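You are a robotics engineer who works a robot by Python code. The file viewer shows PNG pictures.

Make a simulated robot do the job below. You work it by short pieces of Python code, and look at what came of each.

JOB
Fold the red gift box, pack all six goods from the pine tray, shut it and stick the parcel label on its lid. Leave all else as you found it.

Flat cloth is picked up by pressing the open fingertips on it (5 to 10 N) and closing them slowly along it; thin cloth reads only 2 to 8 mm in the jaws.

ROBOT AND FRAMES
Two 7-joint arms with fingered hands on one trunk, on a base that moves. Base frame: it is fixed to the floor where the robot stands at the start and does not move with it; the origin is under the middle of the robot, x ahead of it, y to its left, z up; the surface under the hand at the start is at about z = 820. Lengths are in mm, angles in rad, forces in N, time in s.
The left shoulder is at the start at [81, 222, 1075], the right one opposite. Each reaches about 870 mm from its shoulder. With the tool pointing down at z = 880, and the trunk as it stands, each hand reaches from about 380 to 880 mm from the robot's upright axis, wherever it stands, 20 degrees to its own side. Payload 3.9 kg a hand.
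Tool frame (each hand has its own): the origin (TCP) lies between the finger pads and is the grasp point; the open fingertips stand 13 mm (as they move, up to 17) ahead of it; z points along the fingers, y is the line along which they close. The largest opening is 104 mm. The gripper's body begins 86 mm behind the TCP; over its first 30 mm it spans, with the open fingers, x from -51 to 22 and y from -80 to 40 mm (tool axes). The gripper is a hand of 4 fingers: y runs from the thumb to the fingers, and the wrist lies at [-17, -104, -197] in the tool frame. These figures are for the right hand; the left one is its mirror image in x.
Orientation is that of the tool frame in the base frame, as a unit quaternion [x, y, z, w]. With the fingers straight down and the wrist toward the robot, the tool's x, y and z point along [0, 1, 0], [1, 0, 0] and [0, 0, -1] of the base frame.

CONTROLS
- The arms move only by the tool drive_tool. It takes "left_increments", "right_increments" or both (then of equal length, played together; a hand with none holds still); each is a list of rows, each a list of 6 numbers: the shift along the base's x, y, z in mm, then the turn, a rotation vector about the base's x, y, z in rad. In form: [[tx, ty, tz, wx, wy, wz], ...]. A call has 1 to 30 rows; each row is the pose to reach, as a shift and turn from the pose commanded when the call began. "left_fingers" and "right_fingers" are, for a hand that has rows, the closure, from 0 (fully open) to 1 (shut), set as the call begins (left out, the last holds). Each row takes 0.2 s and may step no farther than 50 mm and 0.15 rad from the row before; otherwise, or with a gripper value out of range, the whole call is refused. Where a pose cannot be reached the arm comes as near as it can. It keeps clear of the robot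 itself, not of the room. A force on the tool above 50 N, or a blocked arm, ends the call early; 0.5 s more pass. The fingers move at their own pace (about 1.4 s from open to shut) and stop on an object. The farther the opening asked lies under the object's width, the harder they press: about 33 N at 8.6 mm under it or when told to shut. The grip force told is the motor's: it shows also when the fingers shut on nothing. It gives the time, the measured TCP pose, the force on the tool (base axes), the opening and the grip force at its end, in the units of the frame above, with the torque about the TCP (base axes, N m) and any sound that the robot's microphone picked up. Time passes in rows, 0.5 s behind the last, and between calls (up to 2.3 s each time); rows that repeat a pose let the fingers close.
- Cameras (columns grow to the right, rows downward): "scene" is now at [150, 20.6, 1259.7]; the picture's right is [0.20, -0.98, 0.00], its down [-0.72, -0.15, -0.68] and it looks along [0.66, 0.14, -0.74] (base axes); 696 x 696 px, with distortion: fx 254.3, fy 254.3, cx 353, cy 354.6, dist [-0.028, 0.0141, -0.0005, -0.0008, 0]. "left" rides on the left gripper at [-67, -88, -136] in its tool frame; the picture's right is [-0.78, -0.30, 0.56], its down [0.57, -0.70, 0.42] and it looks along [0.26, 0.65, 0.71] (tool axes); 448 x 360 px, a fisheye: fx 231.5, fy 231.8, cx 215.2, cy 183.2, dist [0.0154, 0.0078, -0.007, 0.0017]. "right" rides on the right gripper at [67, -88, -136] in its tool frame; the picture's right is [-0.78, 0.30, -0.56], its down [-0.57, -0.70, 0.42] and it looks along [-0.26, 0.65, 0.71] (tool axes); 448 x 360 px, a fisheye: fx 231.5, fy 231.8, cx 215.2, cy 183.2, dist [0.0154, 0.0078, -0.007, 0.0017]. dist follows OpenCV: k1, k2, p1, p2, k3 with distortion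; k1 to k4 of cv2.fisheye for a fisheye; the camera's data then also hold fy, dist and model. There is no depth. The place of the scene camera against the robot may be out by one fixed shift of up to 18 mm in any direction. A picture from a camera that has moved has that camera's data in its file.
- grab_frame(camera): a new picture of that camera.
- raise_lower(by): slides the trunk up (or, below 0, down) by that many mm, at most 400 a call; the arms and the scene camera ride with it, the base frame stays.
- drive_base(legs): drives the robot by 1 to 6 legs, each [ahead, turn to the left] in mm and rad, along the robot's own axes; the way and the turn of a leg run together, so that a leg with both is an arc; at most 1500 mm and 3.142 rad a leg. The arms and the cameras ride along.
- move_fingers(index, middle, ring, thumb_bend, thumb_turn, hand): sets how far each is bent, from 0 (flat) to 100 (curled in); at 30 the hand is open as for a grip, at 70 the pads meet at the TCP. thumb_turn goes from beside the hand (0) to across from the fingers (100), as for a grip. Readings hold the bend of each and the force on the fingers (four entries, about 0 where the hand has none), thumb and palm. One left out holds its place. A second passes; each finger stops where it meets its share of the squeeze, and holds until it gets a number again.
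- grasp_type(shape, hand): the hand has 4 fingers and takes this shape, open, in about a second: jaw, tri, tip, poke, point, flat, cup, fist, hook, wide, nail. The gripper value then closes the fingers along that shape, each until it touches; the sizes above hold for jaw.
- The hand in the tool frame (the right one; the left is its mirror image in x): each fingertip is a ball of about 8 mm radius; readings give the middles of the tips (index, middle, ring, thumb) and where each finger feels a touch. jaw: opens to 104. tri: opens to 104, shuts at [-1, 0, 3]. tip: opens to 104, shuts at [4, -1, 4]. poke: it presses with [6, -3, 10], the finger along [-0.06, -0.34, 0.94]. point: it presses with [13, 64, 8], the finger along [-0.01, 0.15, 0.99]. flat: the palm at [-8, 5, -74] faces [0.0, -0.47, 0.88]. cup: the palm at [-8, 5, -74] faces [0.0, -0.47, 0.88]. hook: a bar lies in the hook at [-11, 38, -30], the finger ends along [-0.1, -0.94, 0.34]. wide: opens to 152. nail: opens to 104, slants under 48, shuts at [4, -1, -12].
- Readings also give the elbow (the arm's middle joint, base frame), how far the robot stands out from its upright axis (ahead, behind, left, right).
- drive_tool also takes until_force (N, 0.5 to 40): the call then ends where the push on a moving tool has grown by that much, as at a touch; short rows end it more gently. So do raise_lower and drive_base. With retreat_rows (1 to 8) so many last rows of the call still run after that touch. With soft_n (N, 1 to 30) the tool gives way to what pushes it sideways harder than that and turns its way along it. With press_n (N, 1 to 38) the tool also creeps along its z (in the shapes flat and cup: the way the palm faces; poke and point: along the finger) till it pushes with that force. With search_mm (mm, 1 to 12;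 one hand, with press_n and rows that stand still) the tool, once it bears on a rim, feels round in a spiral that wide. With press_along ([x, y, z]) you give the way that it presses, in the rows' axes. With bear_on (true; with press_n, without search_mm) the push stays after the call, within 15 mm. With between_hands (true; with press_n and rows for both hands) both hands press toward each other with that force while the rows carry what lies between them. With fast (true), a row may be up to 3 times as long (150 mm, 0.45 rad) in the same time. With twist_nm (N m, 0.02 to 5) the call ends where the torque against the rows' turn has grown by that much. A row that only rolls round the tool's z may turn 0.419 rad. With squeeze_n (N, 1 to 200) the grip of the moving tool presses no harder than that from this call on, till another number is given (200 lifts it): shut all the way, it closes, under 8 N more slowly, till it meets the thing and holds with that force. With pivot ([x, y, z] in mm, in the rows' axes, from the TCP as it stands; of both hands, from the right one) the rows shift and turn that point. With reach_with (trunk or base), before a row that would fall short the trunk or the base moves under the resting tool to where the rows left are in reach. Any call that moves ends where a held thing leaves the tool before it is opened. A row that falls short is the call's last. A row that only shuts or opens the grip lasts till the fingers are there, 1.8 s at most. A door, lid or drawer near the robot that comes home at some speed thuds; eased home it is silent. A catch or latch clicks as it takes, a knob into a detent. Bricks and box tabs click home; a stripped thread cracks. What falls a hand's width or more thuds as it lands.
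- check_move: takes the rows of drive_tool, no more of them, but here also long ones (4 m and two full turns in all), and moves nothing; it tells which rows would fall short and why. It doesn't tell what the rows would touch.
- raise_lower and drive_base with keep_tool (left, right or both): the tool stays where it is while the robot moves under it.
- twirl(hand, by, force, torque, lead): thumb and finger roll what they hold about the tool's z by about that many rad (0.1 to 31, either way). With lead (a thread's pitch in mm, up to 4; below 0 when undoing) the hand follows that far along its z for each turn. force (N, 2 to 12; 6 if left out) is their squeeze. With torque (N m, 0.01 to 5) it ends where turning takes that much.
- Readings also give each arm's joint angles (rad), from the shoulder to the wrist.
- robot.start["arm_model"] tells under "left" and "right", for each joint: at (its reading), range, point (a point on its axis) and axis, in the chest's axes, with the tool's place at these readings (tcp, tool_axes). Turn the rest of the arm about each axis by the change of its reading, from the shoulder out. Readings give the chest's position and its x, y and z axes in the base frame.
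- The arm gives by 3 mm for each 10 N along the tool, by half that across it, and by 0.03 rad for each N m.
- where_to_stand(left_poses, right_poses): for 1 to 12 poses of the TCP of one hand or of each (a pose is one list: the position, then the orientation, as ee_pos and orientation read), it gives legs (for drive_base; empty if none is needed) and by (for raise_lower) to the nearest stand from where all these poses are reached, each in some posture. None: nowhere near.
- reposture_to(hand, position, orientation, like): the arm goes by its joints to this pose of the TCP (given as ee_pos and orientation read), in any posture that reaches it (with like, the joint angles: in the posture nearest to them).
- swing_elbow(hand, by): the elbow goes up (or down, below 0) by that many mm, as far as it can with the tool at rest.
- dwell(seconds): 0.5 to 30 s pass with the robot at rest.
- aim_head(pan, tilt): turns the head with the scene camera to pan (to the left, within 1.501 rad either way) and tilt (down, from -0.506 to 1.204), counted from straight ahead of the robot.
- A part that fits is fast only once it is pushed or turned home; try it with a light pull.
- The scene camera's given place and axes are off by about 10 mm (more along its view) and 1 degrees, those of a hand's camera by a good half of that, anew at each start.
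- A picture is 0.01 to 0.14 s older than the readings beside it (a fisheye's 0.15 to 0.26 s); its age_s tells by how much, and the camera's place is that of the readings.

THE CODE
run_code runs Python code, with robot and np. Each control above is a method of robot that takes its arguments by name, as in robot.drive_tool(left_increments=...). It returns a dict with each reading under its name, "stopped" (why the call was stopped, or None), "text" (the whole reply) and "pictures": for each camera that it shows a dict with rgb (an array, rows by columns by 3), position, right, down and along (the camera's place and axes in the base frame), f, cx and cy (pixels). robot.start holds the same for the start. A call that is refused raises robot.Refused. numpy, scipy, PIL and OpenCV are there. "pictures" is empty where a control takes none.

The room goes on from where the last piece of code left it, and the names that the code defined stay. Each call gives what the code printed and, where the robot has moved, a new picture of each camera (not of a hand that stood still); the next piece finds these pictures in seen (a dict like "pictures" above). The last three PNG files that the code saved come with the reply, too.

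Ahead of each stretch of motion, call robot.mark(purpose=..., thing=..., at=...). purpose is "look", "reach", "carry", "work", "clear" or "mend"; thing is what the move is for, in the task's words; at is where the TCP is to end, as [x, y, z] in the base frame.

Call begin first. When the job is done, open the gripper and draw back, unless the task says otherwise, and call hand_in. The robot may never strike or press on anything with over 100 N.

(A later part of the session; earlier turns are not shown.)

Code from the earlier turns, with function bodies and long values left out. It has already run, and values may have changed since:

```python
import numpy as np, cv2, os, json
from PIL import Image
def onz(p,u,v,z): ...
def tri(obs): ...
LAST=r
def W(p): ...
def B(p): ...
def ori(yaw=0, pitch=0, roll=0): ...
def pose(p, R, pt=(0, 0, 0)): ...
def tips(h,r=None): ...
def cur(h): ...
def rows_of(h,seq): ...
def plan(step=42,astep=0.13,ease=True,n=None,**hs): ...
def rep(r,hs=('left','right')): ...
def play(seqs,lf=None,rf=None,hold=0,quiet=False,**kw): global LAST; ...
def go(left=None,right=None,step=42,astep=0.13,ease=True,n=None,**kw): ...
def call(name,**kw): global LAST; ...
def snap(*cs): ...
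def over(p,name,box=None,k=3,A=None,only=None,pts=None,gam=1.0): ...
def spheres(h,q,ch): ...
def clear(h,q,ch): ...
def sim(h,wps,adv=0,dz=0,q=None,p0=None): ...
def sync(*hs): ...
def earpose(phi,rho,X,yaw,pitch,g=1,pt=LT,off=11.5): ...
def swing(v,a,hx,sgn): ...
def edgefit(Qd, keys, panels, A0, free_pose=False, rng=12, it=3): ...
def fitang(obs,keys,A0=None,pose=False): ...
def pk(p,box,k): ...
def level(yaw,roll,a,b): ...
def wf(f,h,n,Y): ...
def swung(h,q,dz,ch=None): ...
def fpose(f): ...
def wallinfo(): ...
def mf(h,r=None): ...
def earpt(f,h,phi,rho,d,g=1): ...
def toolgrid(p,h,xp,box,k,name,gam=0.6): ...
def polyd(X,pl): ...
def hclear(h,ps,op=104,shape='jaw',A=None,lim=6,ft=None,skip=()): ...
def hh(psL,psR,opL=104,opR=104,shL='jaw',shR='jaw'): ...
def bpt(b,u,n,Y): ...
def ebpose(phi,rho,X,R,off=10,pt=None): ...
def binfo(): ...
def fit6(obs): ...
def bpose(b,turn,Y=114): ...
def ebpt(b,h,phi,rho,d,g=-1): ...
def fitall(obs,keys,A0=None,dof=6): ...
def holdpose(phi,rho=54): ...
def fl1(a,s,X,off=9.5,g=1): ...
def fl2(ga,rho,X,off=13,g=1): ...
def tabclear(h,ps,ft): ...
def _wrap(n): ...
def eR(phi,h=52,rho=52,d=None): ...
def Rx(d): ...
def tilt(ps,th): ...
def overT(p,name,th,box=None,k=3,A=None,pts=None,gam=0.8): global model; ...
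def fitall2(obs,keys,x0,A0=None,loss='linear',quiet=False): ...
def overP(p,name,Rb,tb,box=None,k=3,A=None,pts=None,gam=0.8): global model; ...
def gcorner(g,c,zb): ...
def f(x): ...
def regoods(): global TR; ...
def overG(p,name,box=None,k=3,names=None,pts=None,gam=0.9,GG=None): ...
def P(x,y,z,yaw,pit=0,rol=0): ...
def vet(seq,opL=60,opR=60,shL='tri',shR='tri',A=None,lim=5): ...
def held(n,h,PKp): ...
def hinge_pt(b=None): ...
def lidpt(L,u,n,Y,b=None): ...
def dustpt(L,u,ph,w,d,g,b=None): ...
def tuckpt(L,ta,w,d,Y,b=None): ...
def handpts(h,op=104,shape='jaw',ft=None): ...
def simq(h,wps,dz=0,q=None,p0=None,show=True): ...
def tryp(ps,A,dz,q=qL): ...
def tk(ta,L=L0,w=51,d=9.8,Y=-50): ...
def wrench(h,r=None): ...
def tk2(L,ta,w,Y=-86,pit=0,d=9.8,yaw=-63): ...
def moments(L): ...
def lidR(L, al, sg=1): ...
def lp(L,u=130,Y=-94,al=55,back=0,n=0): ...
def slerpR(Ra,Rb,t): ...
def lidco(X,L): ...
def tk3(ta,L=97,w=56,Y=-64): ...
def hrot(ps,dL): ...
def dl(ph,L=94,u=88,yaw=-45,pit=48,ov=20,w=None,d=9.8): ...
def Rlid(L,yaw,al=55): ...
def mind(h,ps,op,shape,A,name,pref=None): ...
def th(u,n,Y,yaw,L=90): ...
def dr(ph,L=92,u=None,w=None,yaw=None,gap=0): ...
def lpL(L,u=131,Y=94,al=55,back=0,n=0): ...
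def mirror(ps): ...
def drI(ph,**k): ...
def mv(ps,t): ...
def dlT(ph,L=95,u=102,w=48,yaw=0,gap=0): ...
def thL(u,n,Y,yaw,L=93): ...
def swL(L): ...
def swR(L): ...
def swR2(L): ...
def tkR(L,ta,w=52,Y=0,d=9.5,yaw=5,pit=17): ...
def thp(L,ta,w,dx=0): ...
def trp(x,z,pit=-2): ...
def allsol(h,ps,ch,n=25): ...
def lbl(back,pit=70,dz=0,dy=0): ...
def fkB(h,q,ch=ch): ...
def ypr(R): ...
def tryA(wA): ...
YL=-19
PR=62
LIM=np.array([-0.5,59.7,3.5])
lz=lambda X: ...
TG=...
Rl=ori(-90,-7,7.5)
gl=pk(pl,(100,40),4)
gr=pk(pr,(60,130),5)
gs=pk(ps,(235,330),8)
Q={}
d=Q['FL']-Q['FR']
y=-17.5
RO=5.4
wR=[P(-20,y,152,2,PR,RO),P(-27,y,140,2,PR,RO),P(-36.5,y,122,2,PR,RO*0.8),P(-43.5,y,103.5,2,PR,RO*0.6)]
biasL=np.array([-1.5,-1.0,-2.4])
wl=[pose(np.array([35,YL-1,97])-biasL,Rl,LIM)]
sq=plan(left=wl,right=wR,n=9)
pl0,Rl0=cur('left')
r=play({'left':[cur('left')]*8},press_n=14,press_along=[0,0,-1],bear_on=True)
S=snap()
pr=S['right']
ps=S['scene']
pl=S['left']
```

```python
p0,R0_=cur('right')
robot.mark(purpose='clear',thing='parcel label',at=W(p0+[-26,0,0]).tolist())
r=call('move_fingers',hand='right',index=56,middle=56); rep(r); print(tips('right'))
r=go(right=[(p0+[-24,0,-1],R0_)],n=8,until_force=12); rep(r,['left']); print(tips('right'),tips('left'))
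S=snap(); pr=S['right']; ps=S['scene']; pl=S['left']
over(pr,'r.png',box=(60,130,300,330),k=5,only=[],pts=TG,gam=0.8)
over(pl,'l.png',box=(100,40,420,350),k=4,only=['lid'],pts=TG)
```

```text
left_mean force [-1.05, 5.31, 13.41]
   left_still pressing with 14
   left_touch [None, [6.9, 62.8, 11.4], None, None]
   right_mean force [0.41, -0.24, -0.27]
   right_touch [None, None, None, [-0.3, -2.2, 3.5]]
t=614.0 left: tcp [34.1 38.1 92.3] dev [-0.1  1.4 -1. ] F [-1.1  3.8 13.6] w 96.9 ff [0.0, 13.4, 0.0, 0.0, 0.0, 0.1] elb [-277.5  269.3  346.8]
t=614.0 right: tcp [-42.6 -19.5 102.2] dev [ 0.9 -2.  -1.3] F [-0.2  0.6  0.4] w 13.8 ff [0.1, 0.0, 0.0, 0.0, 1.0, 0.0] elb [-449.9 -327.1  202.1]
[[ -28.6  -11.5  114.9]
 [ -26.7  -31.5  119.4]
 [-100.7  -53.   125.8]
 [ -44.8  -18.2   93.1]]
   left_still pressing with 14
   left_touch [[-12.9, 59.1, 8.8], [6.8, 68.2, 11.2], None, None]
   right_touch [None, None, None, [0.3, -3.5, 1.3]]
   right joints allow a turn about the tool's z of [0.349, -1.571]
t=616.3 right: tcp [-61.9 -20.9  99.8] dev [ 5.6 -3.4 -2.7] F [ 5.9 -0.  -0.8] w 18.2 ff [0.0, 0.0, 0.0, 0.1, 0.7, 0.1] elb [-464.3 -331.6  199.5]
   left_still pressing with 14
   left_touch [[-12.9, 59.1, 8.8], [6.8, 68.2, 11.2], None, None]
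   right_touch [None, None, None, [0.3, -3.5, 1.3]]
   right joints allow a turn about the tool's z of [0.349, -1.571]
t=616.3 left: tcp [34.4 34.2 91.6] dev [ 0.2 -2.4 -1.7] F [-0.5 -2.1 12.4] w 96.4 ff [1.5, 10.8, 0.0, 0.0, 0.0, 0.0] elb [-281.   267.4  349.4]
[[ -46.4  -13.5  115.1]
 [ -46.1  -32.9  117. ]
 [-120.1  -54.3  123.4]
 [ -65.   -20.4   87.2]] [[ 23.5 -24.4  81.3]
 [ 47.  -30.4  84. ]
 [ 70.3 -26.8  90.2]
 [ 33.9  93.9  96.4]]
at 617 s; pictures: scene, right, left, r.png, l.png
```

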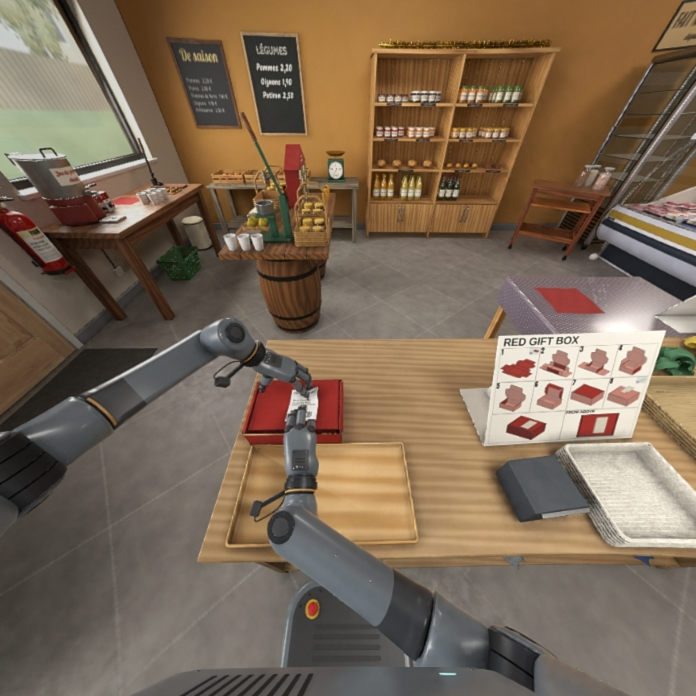

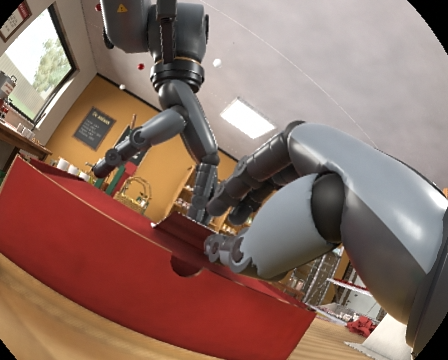

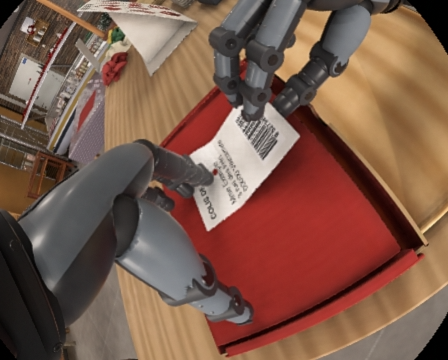

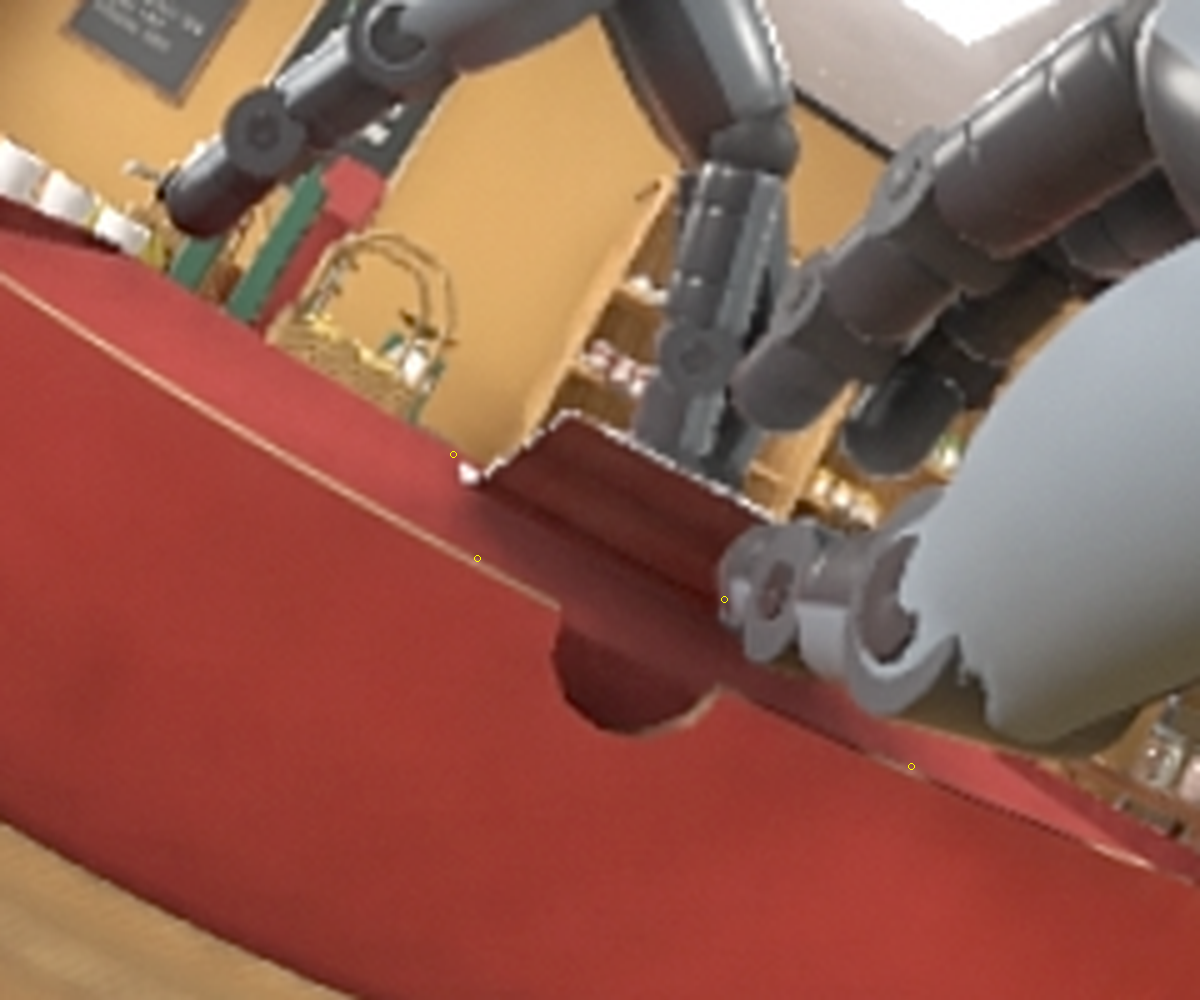

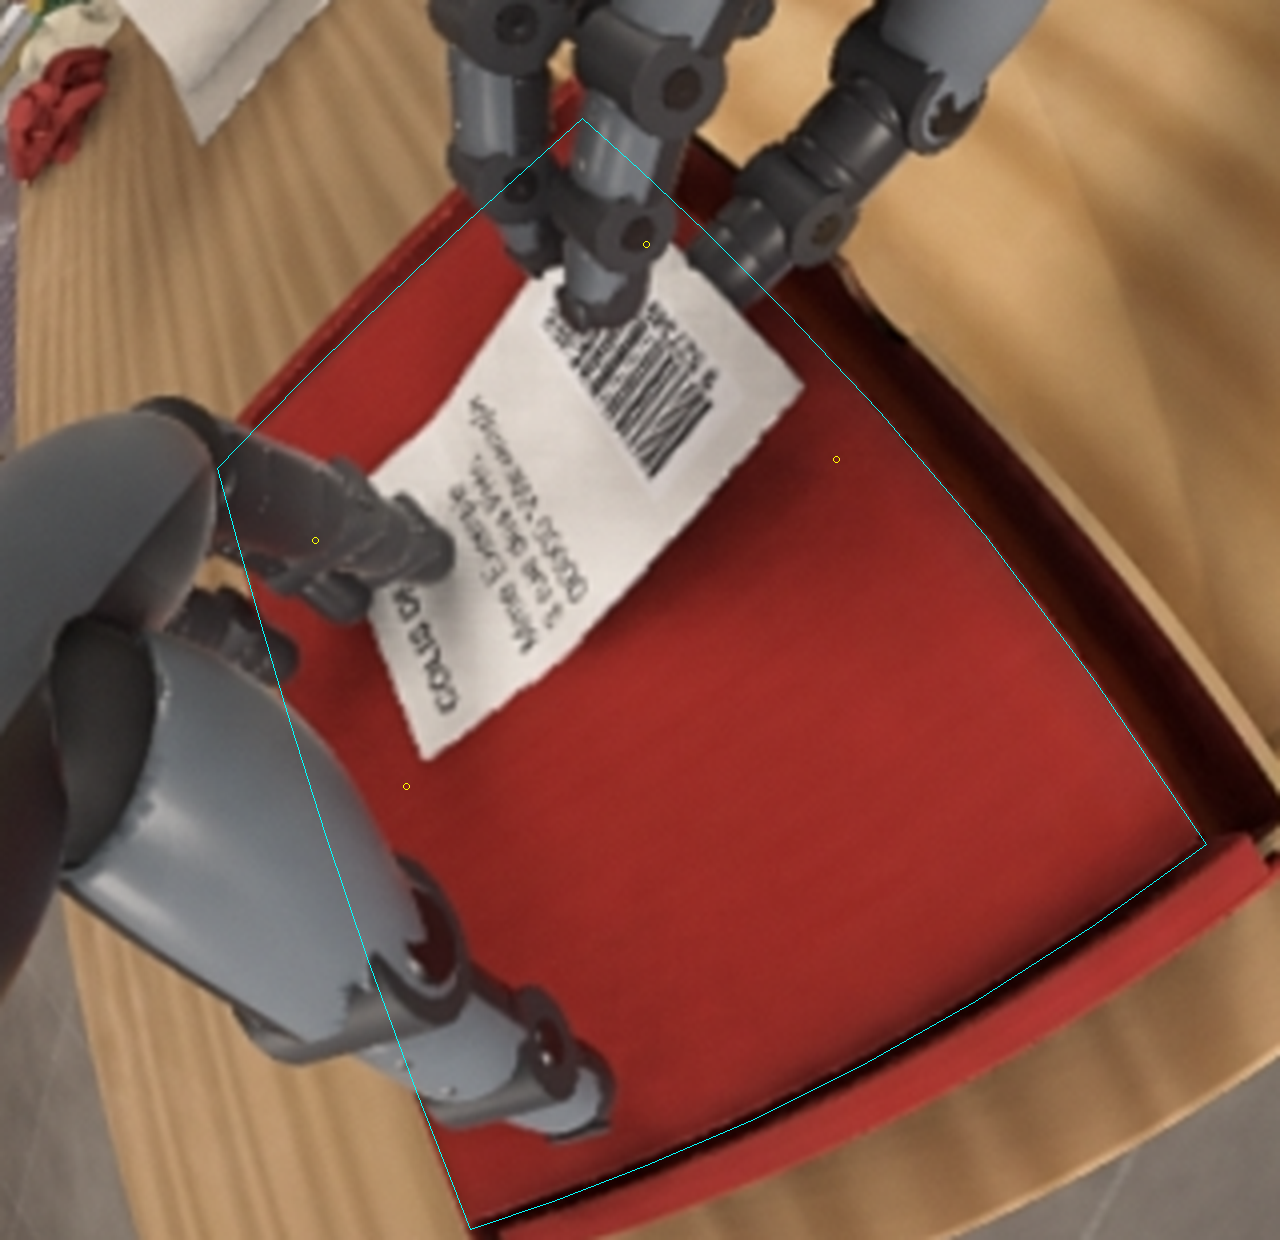

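```python
gl=pk(pl,(100,40),4); gr=pk(pr,(60,130),5)
X,res=tri([gl(803,385),gr(567,412)]); print('NL',B(X),res)
print('FL',B(onz(*gl(427,762),820+76.3)),'kink',B(onz(*gl(548,672),820+75)))
print(LAST['right_fingertips'],LAST['right_bend'],LAST['right_torque'],LAST['left_fingertips'],LAST['left_torque'])
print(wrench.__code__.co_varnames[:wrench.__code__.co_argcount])
over(ps,'s.png',box=(235,350,385,470),k=8,only=['lid','f'],pts=TG)
Image.fromarray((255*(pr['rgb'][195:295,140:270]/255.)**0.6).astype(np.uint8)).resize((1300,1000),Image.LANCZOS).save('r.png')
Image.fromarray(pl['rgb'][60:170,230:340]).resize((1100,1100),Image.LANCZOS).save('l.png')
```

```text
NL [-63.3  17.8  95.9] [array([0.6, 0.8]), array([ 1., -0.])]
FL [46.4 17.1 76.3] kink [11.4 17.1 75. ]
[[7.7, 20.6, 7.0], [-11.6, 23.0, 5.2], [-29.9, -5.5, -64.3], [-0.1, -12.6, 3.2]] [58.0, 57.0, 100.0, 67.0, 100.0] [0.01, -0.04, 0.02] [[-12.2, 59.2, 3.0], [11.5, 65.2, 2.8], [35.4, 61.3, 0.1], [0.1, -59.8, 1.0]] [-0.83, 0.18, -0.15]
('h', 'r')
at 617 s; pictures: s.png, r.png, l.png
```

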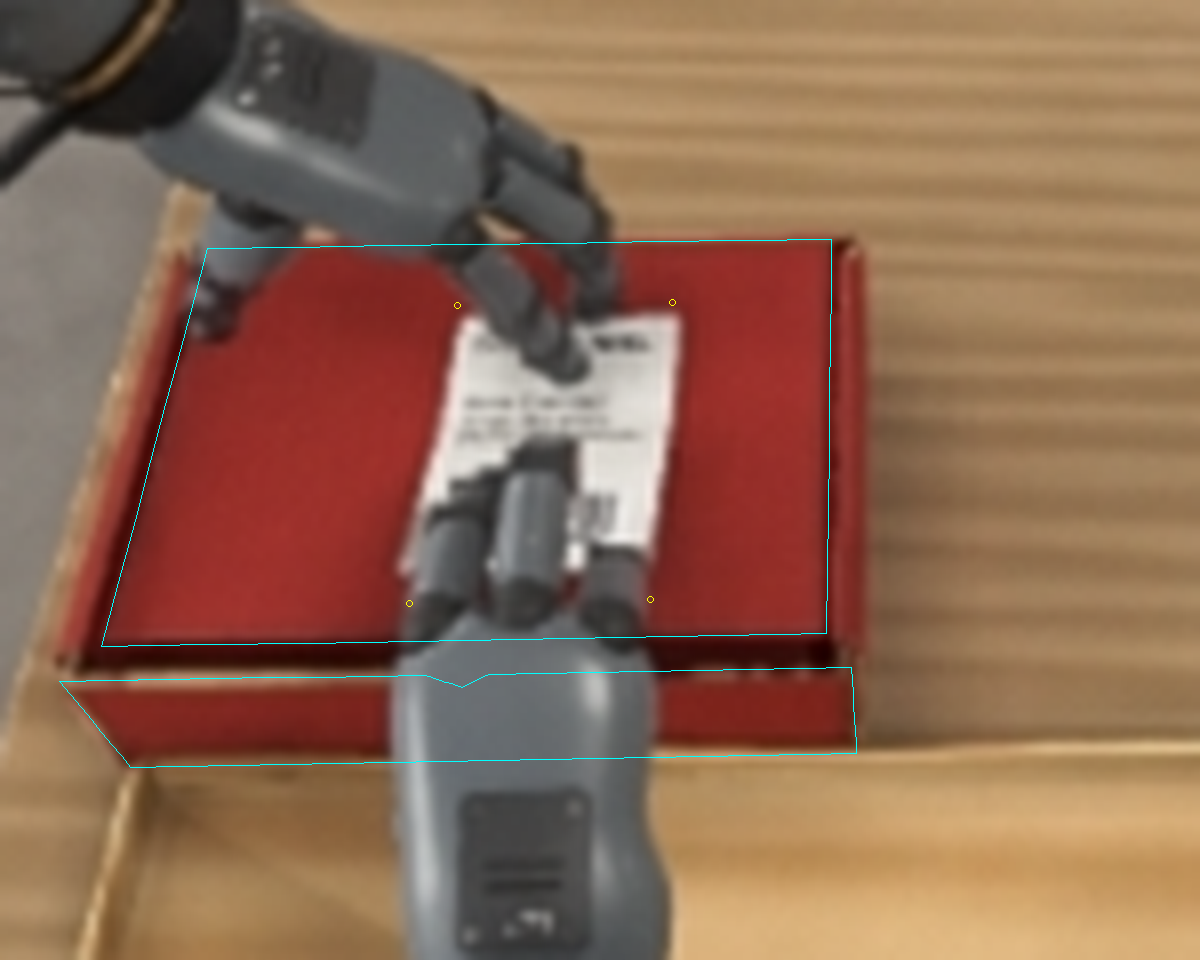

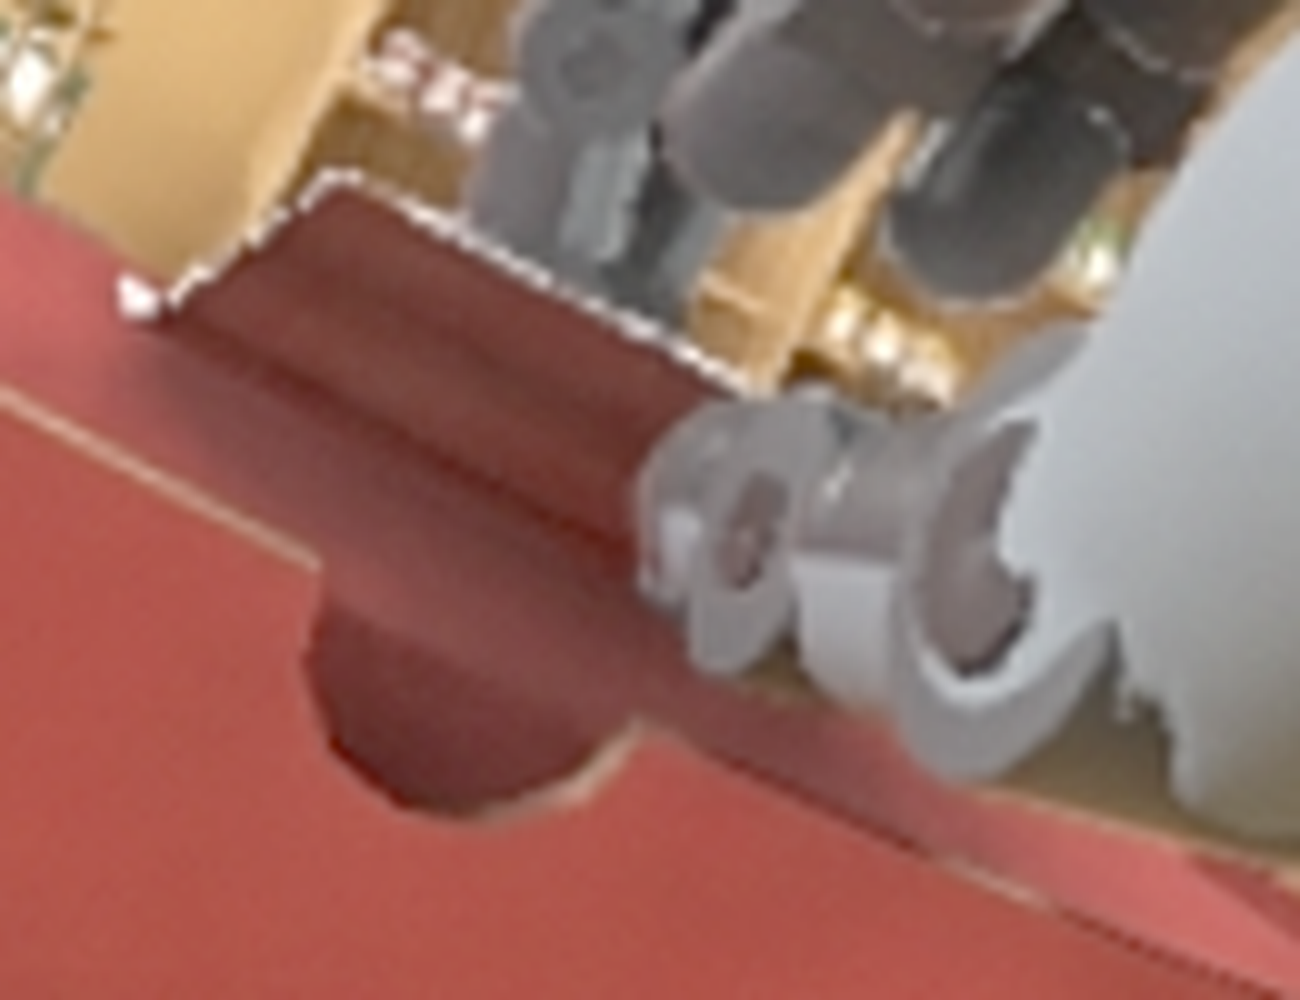

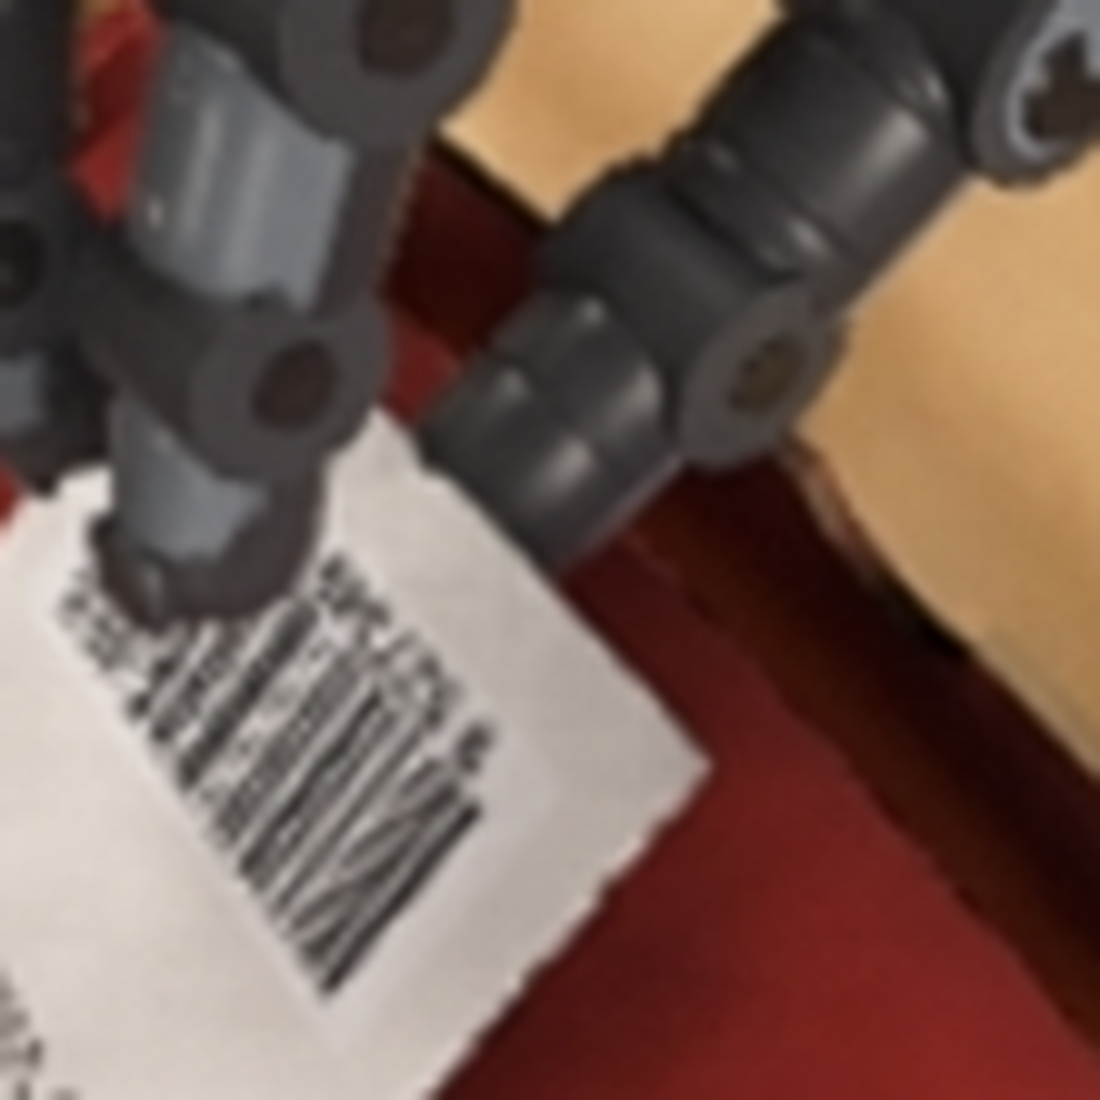

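```python
p0,R0_=cur('right'); ct=np.array([0,-3.5,1.5]); c0=p0+R0_@ct
wR=[pose(c0+[-0.5,0,0.5],ori(2,52,3),ct),pose(c0+[-2,0,1],ori(2,40,3),ct)]
sq=plan(right=wR,n=6)
print([hclear('right',s,15,'tri',lim=4) for s in sq['right'][::2]])
simq('right',wR)
r=play(sq); rep(r,['left']); print(tips('right'),tips('left'))
S=snap(); pr=S['right']; ps=S['scene']; pl=S['left']
over(pr,'r.png',box=(60,130,300,330),k=5,only=[],pts=TG,gam=0.8)
over(pl,'l.png',box=(100,40,420,350),k=4,only=['lid'],pts=TG)
```

```text
[{'th3-f': 2}, {}, {}]
right [-67. -17. 103.] err 0.1/0.1 q [-0.04, 0.02, -0.99, 1.71, 1.65, 0.93, -1.66] elb [-481. -332.  197.] {'goods': (39, 'wrist')}
right [-68. -17. 103.] err 0.0/0.0 q [-0.05, 0.01, -0.9, 1.82, 2.01, 0.91, -1.98] elb [-483. -329.  198.] {}
   left_still pressing with 14
   left_touch [[-13.4, 60.3, 9.4], [7.2, 62.8, 12.3], None, None]
   right joints allow a turn about the tool's z of [0.349, -0.873]
t=621.5 right: tcp [-66.5 -18.2 102.2] dev [ 1.6 -0.8 -0.9] F [-0.7 -0.7  0.5] w 22.6 ff [0.0, 0.0, 0.0, 0.0, 0.1, 0.1] elb [-460.4 -342.6  196.4]
   left_still pressing with 14
   left_touch [[-13.4, 60.3, 9.4], [7.2, 62.8, 12.3], None, None]
   right joints allow a turn about the tool's z of [0.349, -0.873]
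t=621.5 left: tcp [34.5 33.8 91.9] dev [ 0.3 -2.9 -1.4] F [-0.5 -3.1 13.3] w 96.3 ff [0.3, 13.5, 0.0, 0.1, 0.1, 0.0] elb [-281.   267.4  349.4]
[[ -44.5   -9.   116.7]
 [ -44.3  -29.1  115.6]
 [-111.1  -52.1  146. ]
 [ -73.2  -17.7   94.5]] [[ 24.  -24.9  81.6]
 [ 47.5 -25.4  85. ]
 [ 70.8 -27.   90.8]
 [ 33.6  93.4  96.6]]
at 622 s; pictures: scene, right, r.png, l.png
```

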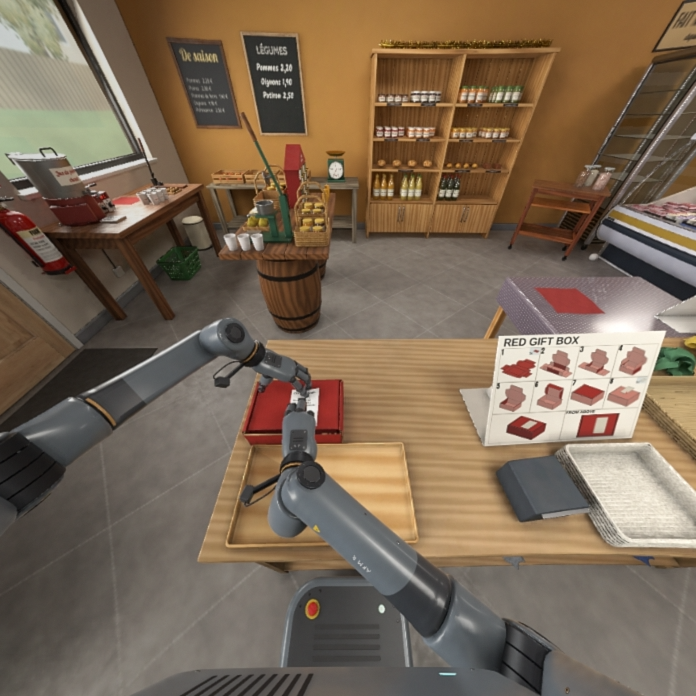

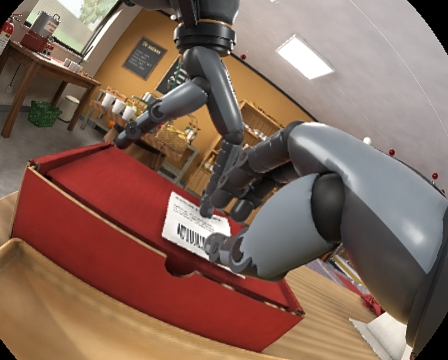

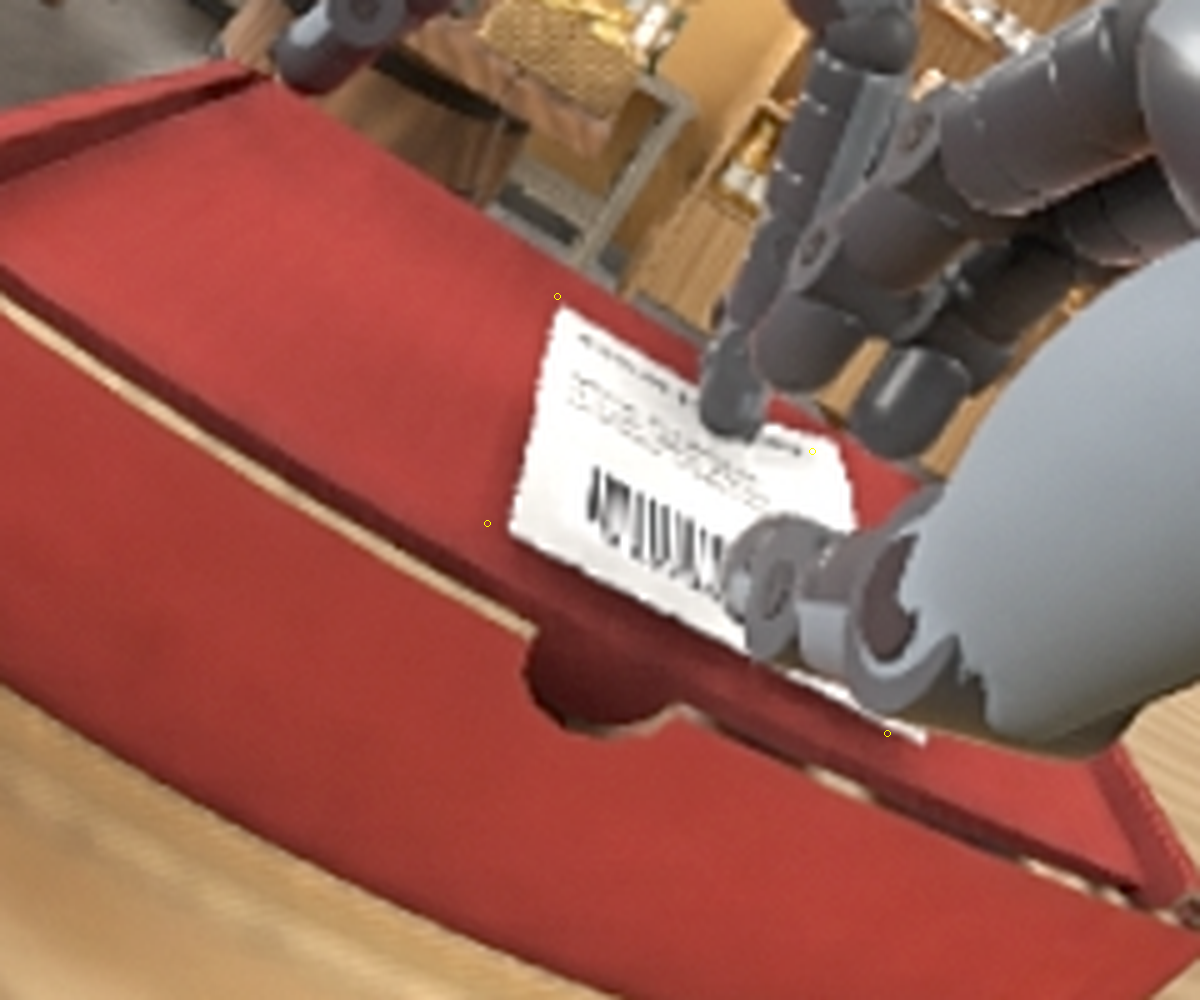

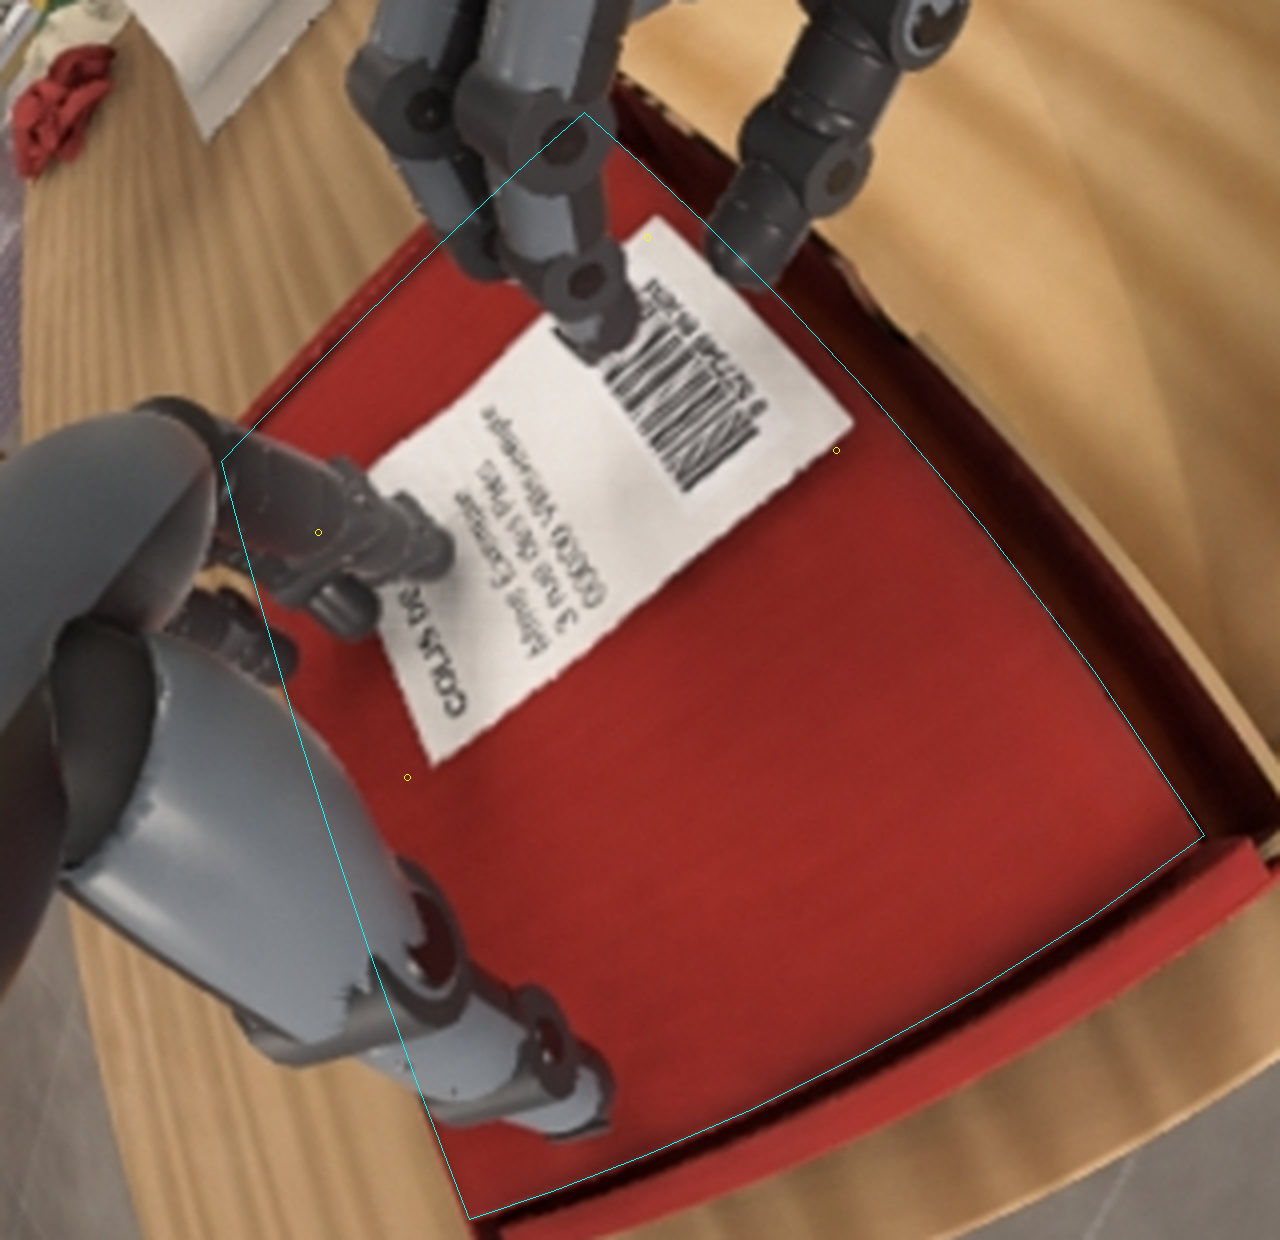

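```python
sync('left'); pl0,Rl0=cur('left'); p0,R0_=cur('right')
LM=np.array([11.2,59.9,4.6]); Rl=ori(-90,-7,7.5); YC=-21
def lp(X,dz): return pose(np.array([X,YC,lz(X)+8.8+dz])-np.array([0.3,-1.0,-1.2]),Rl,LM)
wR=[P(-92,-22,124,2,42,2),P(-150,-110,165,10,48,0),P(-185,-200,185,18,52,0)]
wl=[(pl0+[0,2,12],Rl0),lp(33,10),lp(27,2)]
sq=plan(left=wl,right=wR,n=8); simq('right',wR)
print(min((hh(a,b,104,70,'jaw','tri'),i) for i,(a,b) in enumerate(zip(sq['left'],sq['right']))))
print([hclear('right',s,op,'tri',lim=6) for s,op in zip(sq['right'][:4],(35,50,65,80))])
rc=robot.check_move(**{h+'_increments':rows_of(h,s) for h,s in sq.items()}); print(rc['text'])
```

```text
right [-92. -22. 124.] err 0.0/0.0 q [-0.03, 0.09, -0.99, 1.91, 2.0, 1.02, -1.97] elb [-480. -352.  197.] {}
right [-150. -110.  165.] err 0.0/0.0 q [-0.18, 0.53, -0.99, 2.34, 2.01, 0.9, -1.94] elb [-530. -472.  226.] {}
right [-185. -200.  185.] err 0.7/0.7 q [-0.94, 0.2, -0.63, 2.49, 0.8, -0.05, -1.06] elb [-723. -354.  302.] {}
((47, 'palm', 'idx3'), 0)
[{}, {}, {}, {}]
every row is in reach
left fingertips at the last pose, as now bent (base frame): [[867.0, 449.0, 894.0], [888.0, 442.0, 896.0], [910.0, 435.0, 903.0], [909.0, 559.0, 916.0]]
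right fingertips at the last pose, as now bent (base frame): [[654.0, 332.0, 1022.0], [655.0, 312.0, 1022.0], [582.0, 291.0, 1039.0], [631.0, 322.0, 994.0]]
at 624 s; pictures: scene
```

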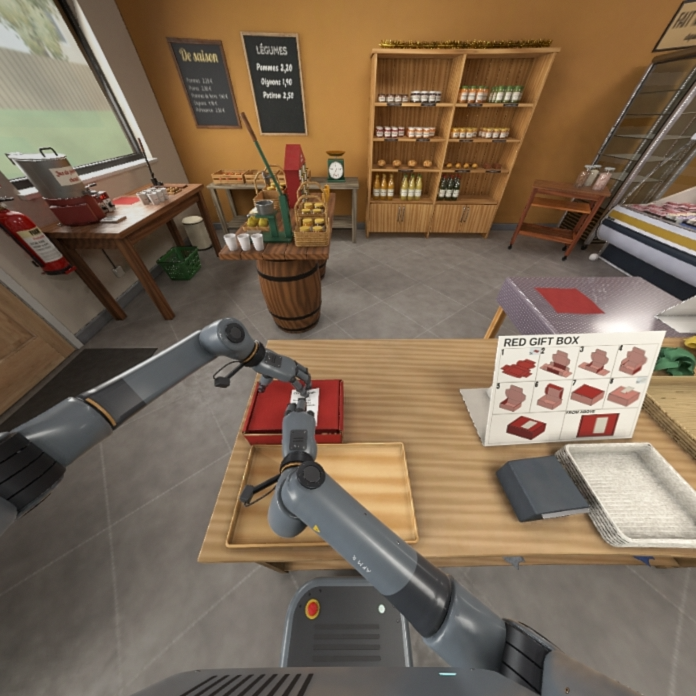

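```python
wR=[P(-80,-20,126,2,42,2),P(-112,-62,150,4,46,0),P(-138,-135,160,8,50,0)]
wl=[(pl0+[0,2,15],Rl0),lp(33,13),lp(27,5.5)]
sq=plan(left=wl,right=wR,n=7); simq('right',wR)
cl=[hclear('right',s,op,'tri',lim=4) for s,op in zip(sq['right'][:4],(56,71,86,100))]; print(cl)
robot.mark(purpose='work',thing='parcel label',at=W(lp(27,0)[0]).tolist())
r=play(sq,rf=0.0 if not any(cl) else 0.7); sync('left'); print(tips('left'))
r=play({'left':[cur('left')]*6},press_n=9,press_along=[0,0,-1]); print(tips('left'))
S=snap(); pr=S['right']; ps=S['scene']; pl=S['left']
over(pr,'r.png',box=(20,130,260,330),k=5,only=['lid'],pts=TG,gam=0.8)
over(pl,'l.png',box=(100,40,420,350),k=4,only=['lid'],pts=TG)
```

```text
right [-80. -20. 126.] err 0.0/0.0 q [-0.0, 0.07, -0.97, 1.89, 2.02, 1.01, -1.98] elb [-472. -347.  197.] {}
right [-112.  -62.  150.] err 0.0/0.0 q [-0.09, 0.25, -1.01, 2.11, 1.98, 1.0, -1.99] elb [-500. -399.  201.] {}
right [-138. -135.  160.] err 0.0/0.0 q [-0.19, 0.56, -0.95, 2.33, 1.95, 0.89, -1.85] elb [-533. -483.  232.] {}
[{}, {}, {}, {}]
   left_touch [None, [7.2, 61.6, 12.1], None, None]
   left joints allow a turn about the tool's z of [6.283, -1.222]
   right joints allow a turn about the tool's z of [1.222, -1.222]
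t=627.4 left: tcp [14.8 43.2 94.2] dev [ 0.7  4.3 -6.7] F [0.6 2.4 5.7] w 96.2 ff [0.0, 5.9, 0.1, 0.0, 0.0, 0.0] elb [-290.1  279.8  353.3]
t=627.4 right: tcp [-136.  -136.8  158.7] dev [ 2.  -1.8 -1.3] F [-0.8 -0.   0.6] w 101.3 ff [0.1, 0.0, 0.0, 0.0, 0.0, 0.0] elb [-531.8 -483.1  232. ]
[[  4.4 -15.   81.2]
 [ 27.9 -15.5  84.3]
 [ 51.3 -17.3  89.7]
 [ 13.6 102.5 101.8]]
   left_mean force [0.38, 2.17, 8.11]
   left_touch [None, [7.3, 62.1, 11.7], None, None]
   right_mean force [-0.09, -0.2, 0.02]
   left joints allow a turn about the tool's z of [6.283, -1.222]
t=629.0 left: tcp [14.7 43.1 94.3] dev [0. 0. 0.] F [0.1 3.6 8.8] w 96.8 ff [0.0, 8.9, 0.0, 0.1, 0.1, 0.1] elb [-289.9  284.   353.6]
[[  4.2 -15.1  81.6]
 [ 27.8 -15.6  83.4]
 [ 51.1 -17.4  90.2]
 [ 13.7 102.5 101.6]]
at 630 s; pictures: scene, right, left, r.png, l.png
```

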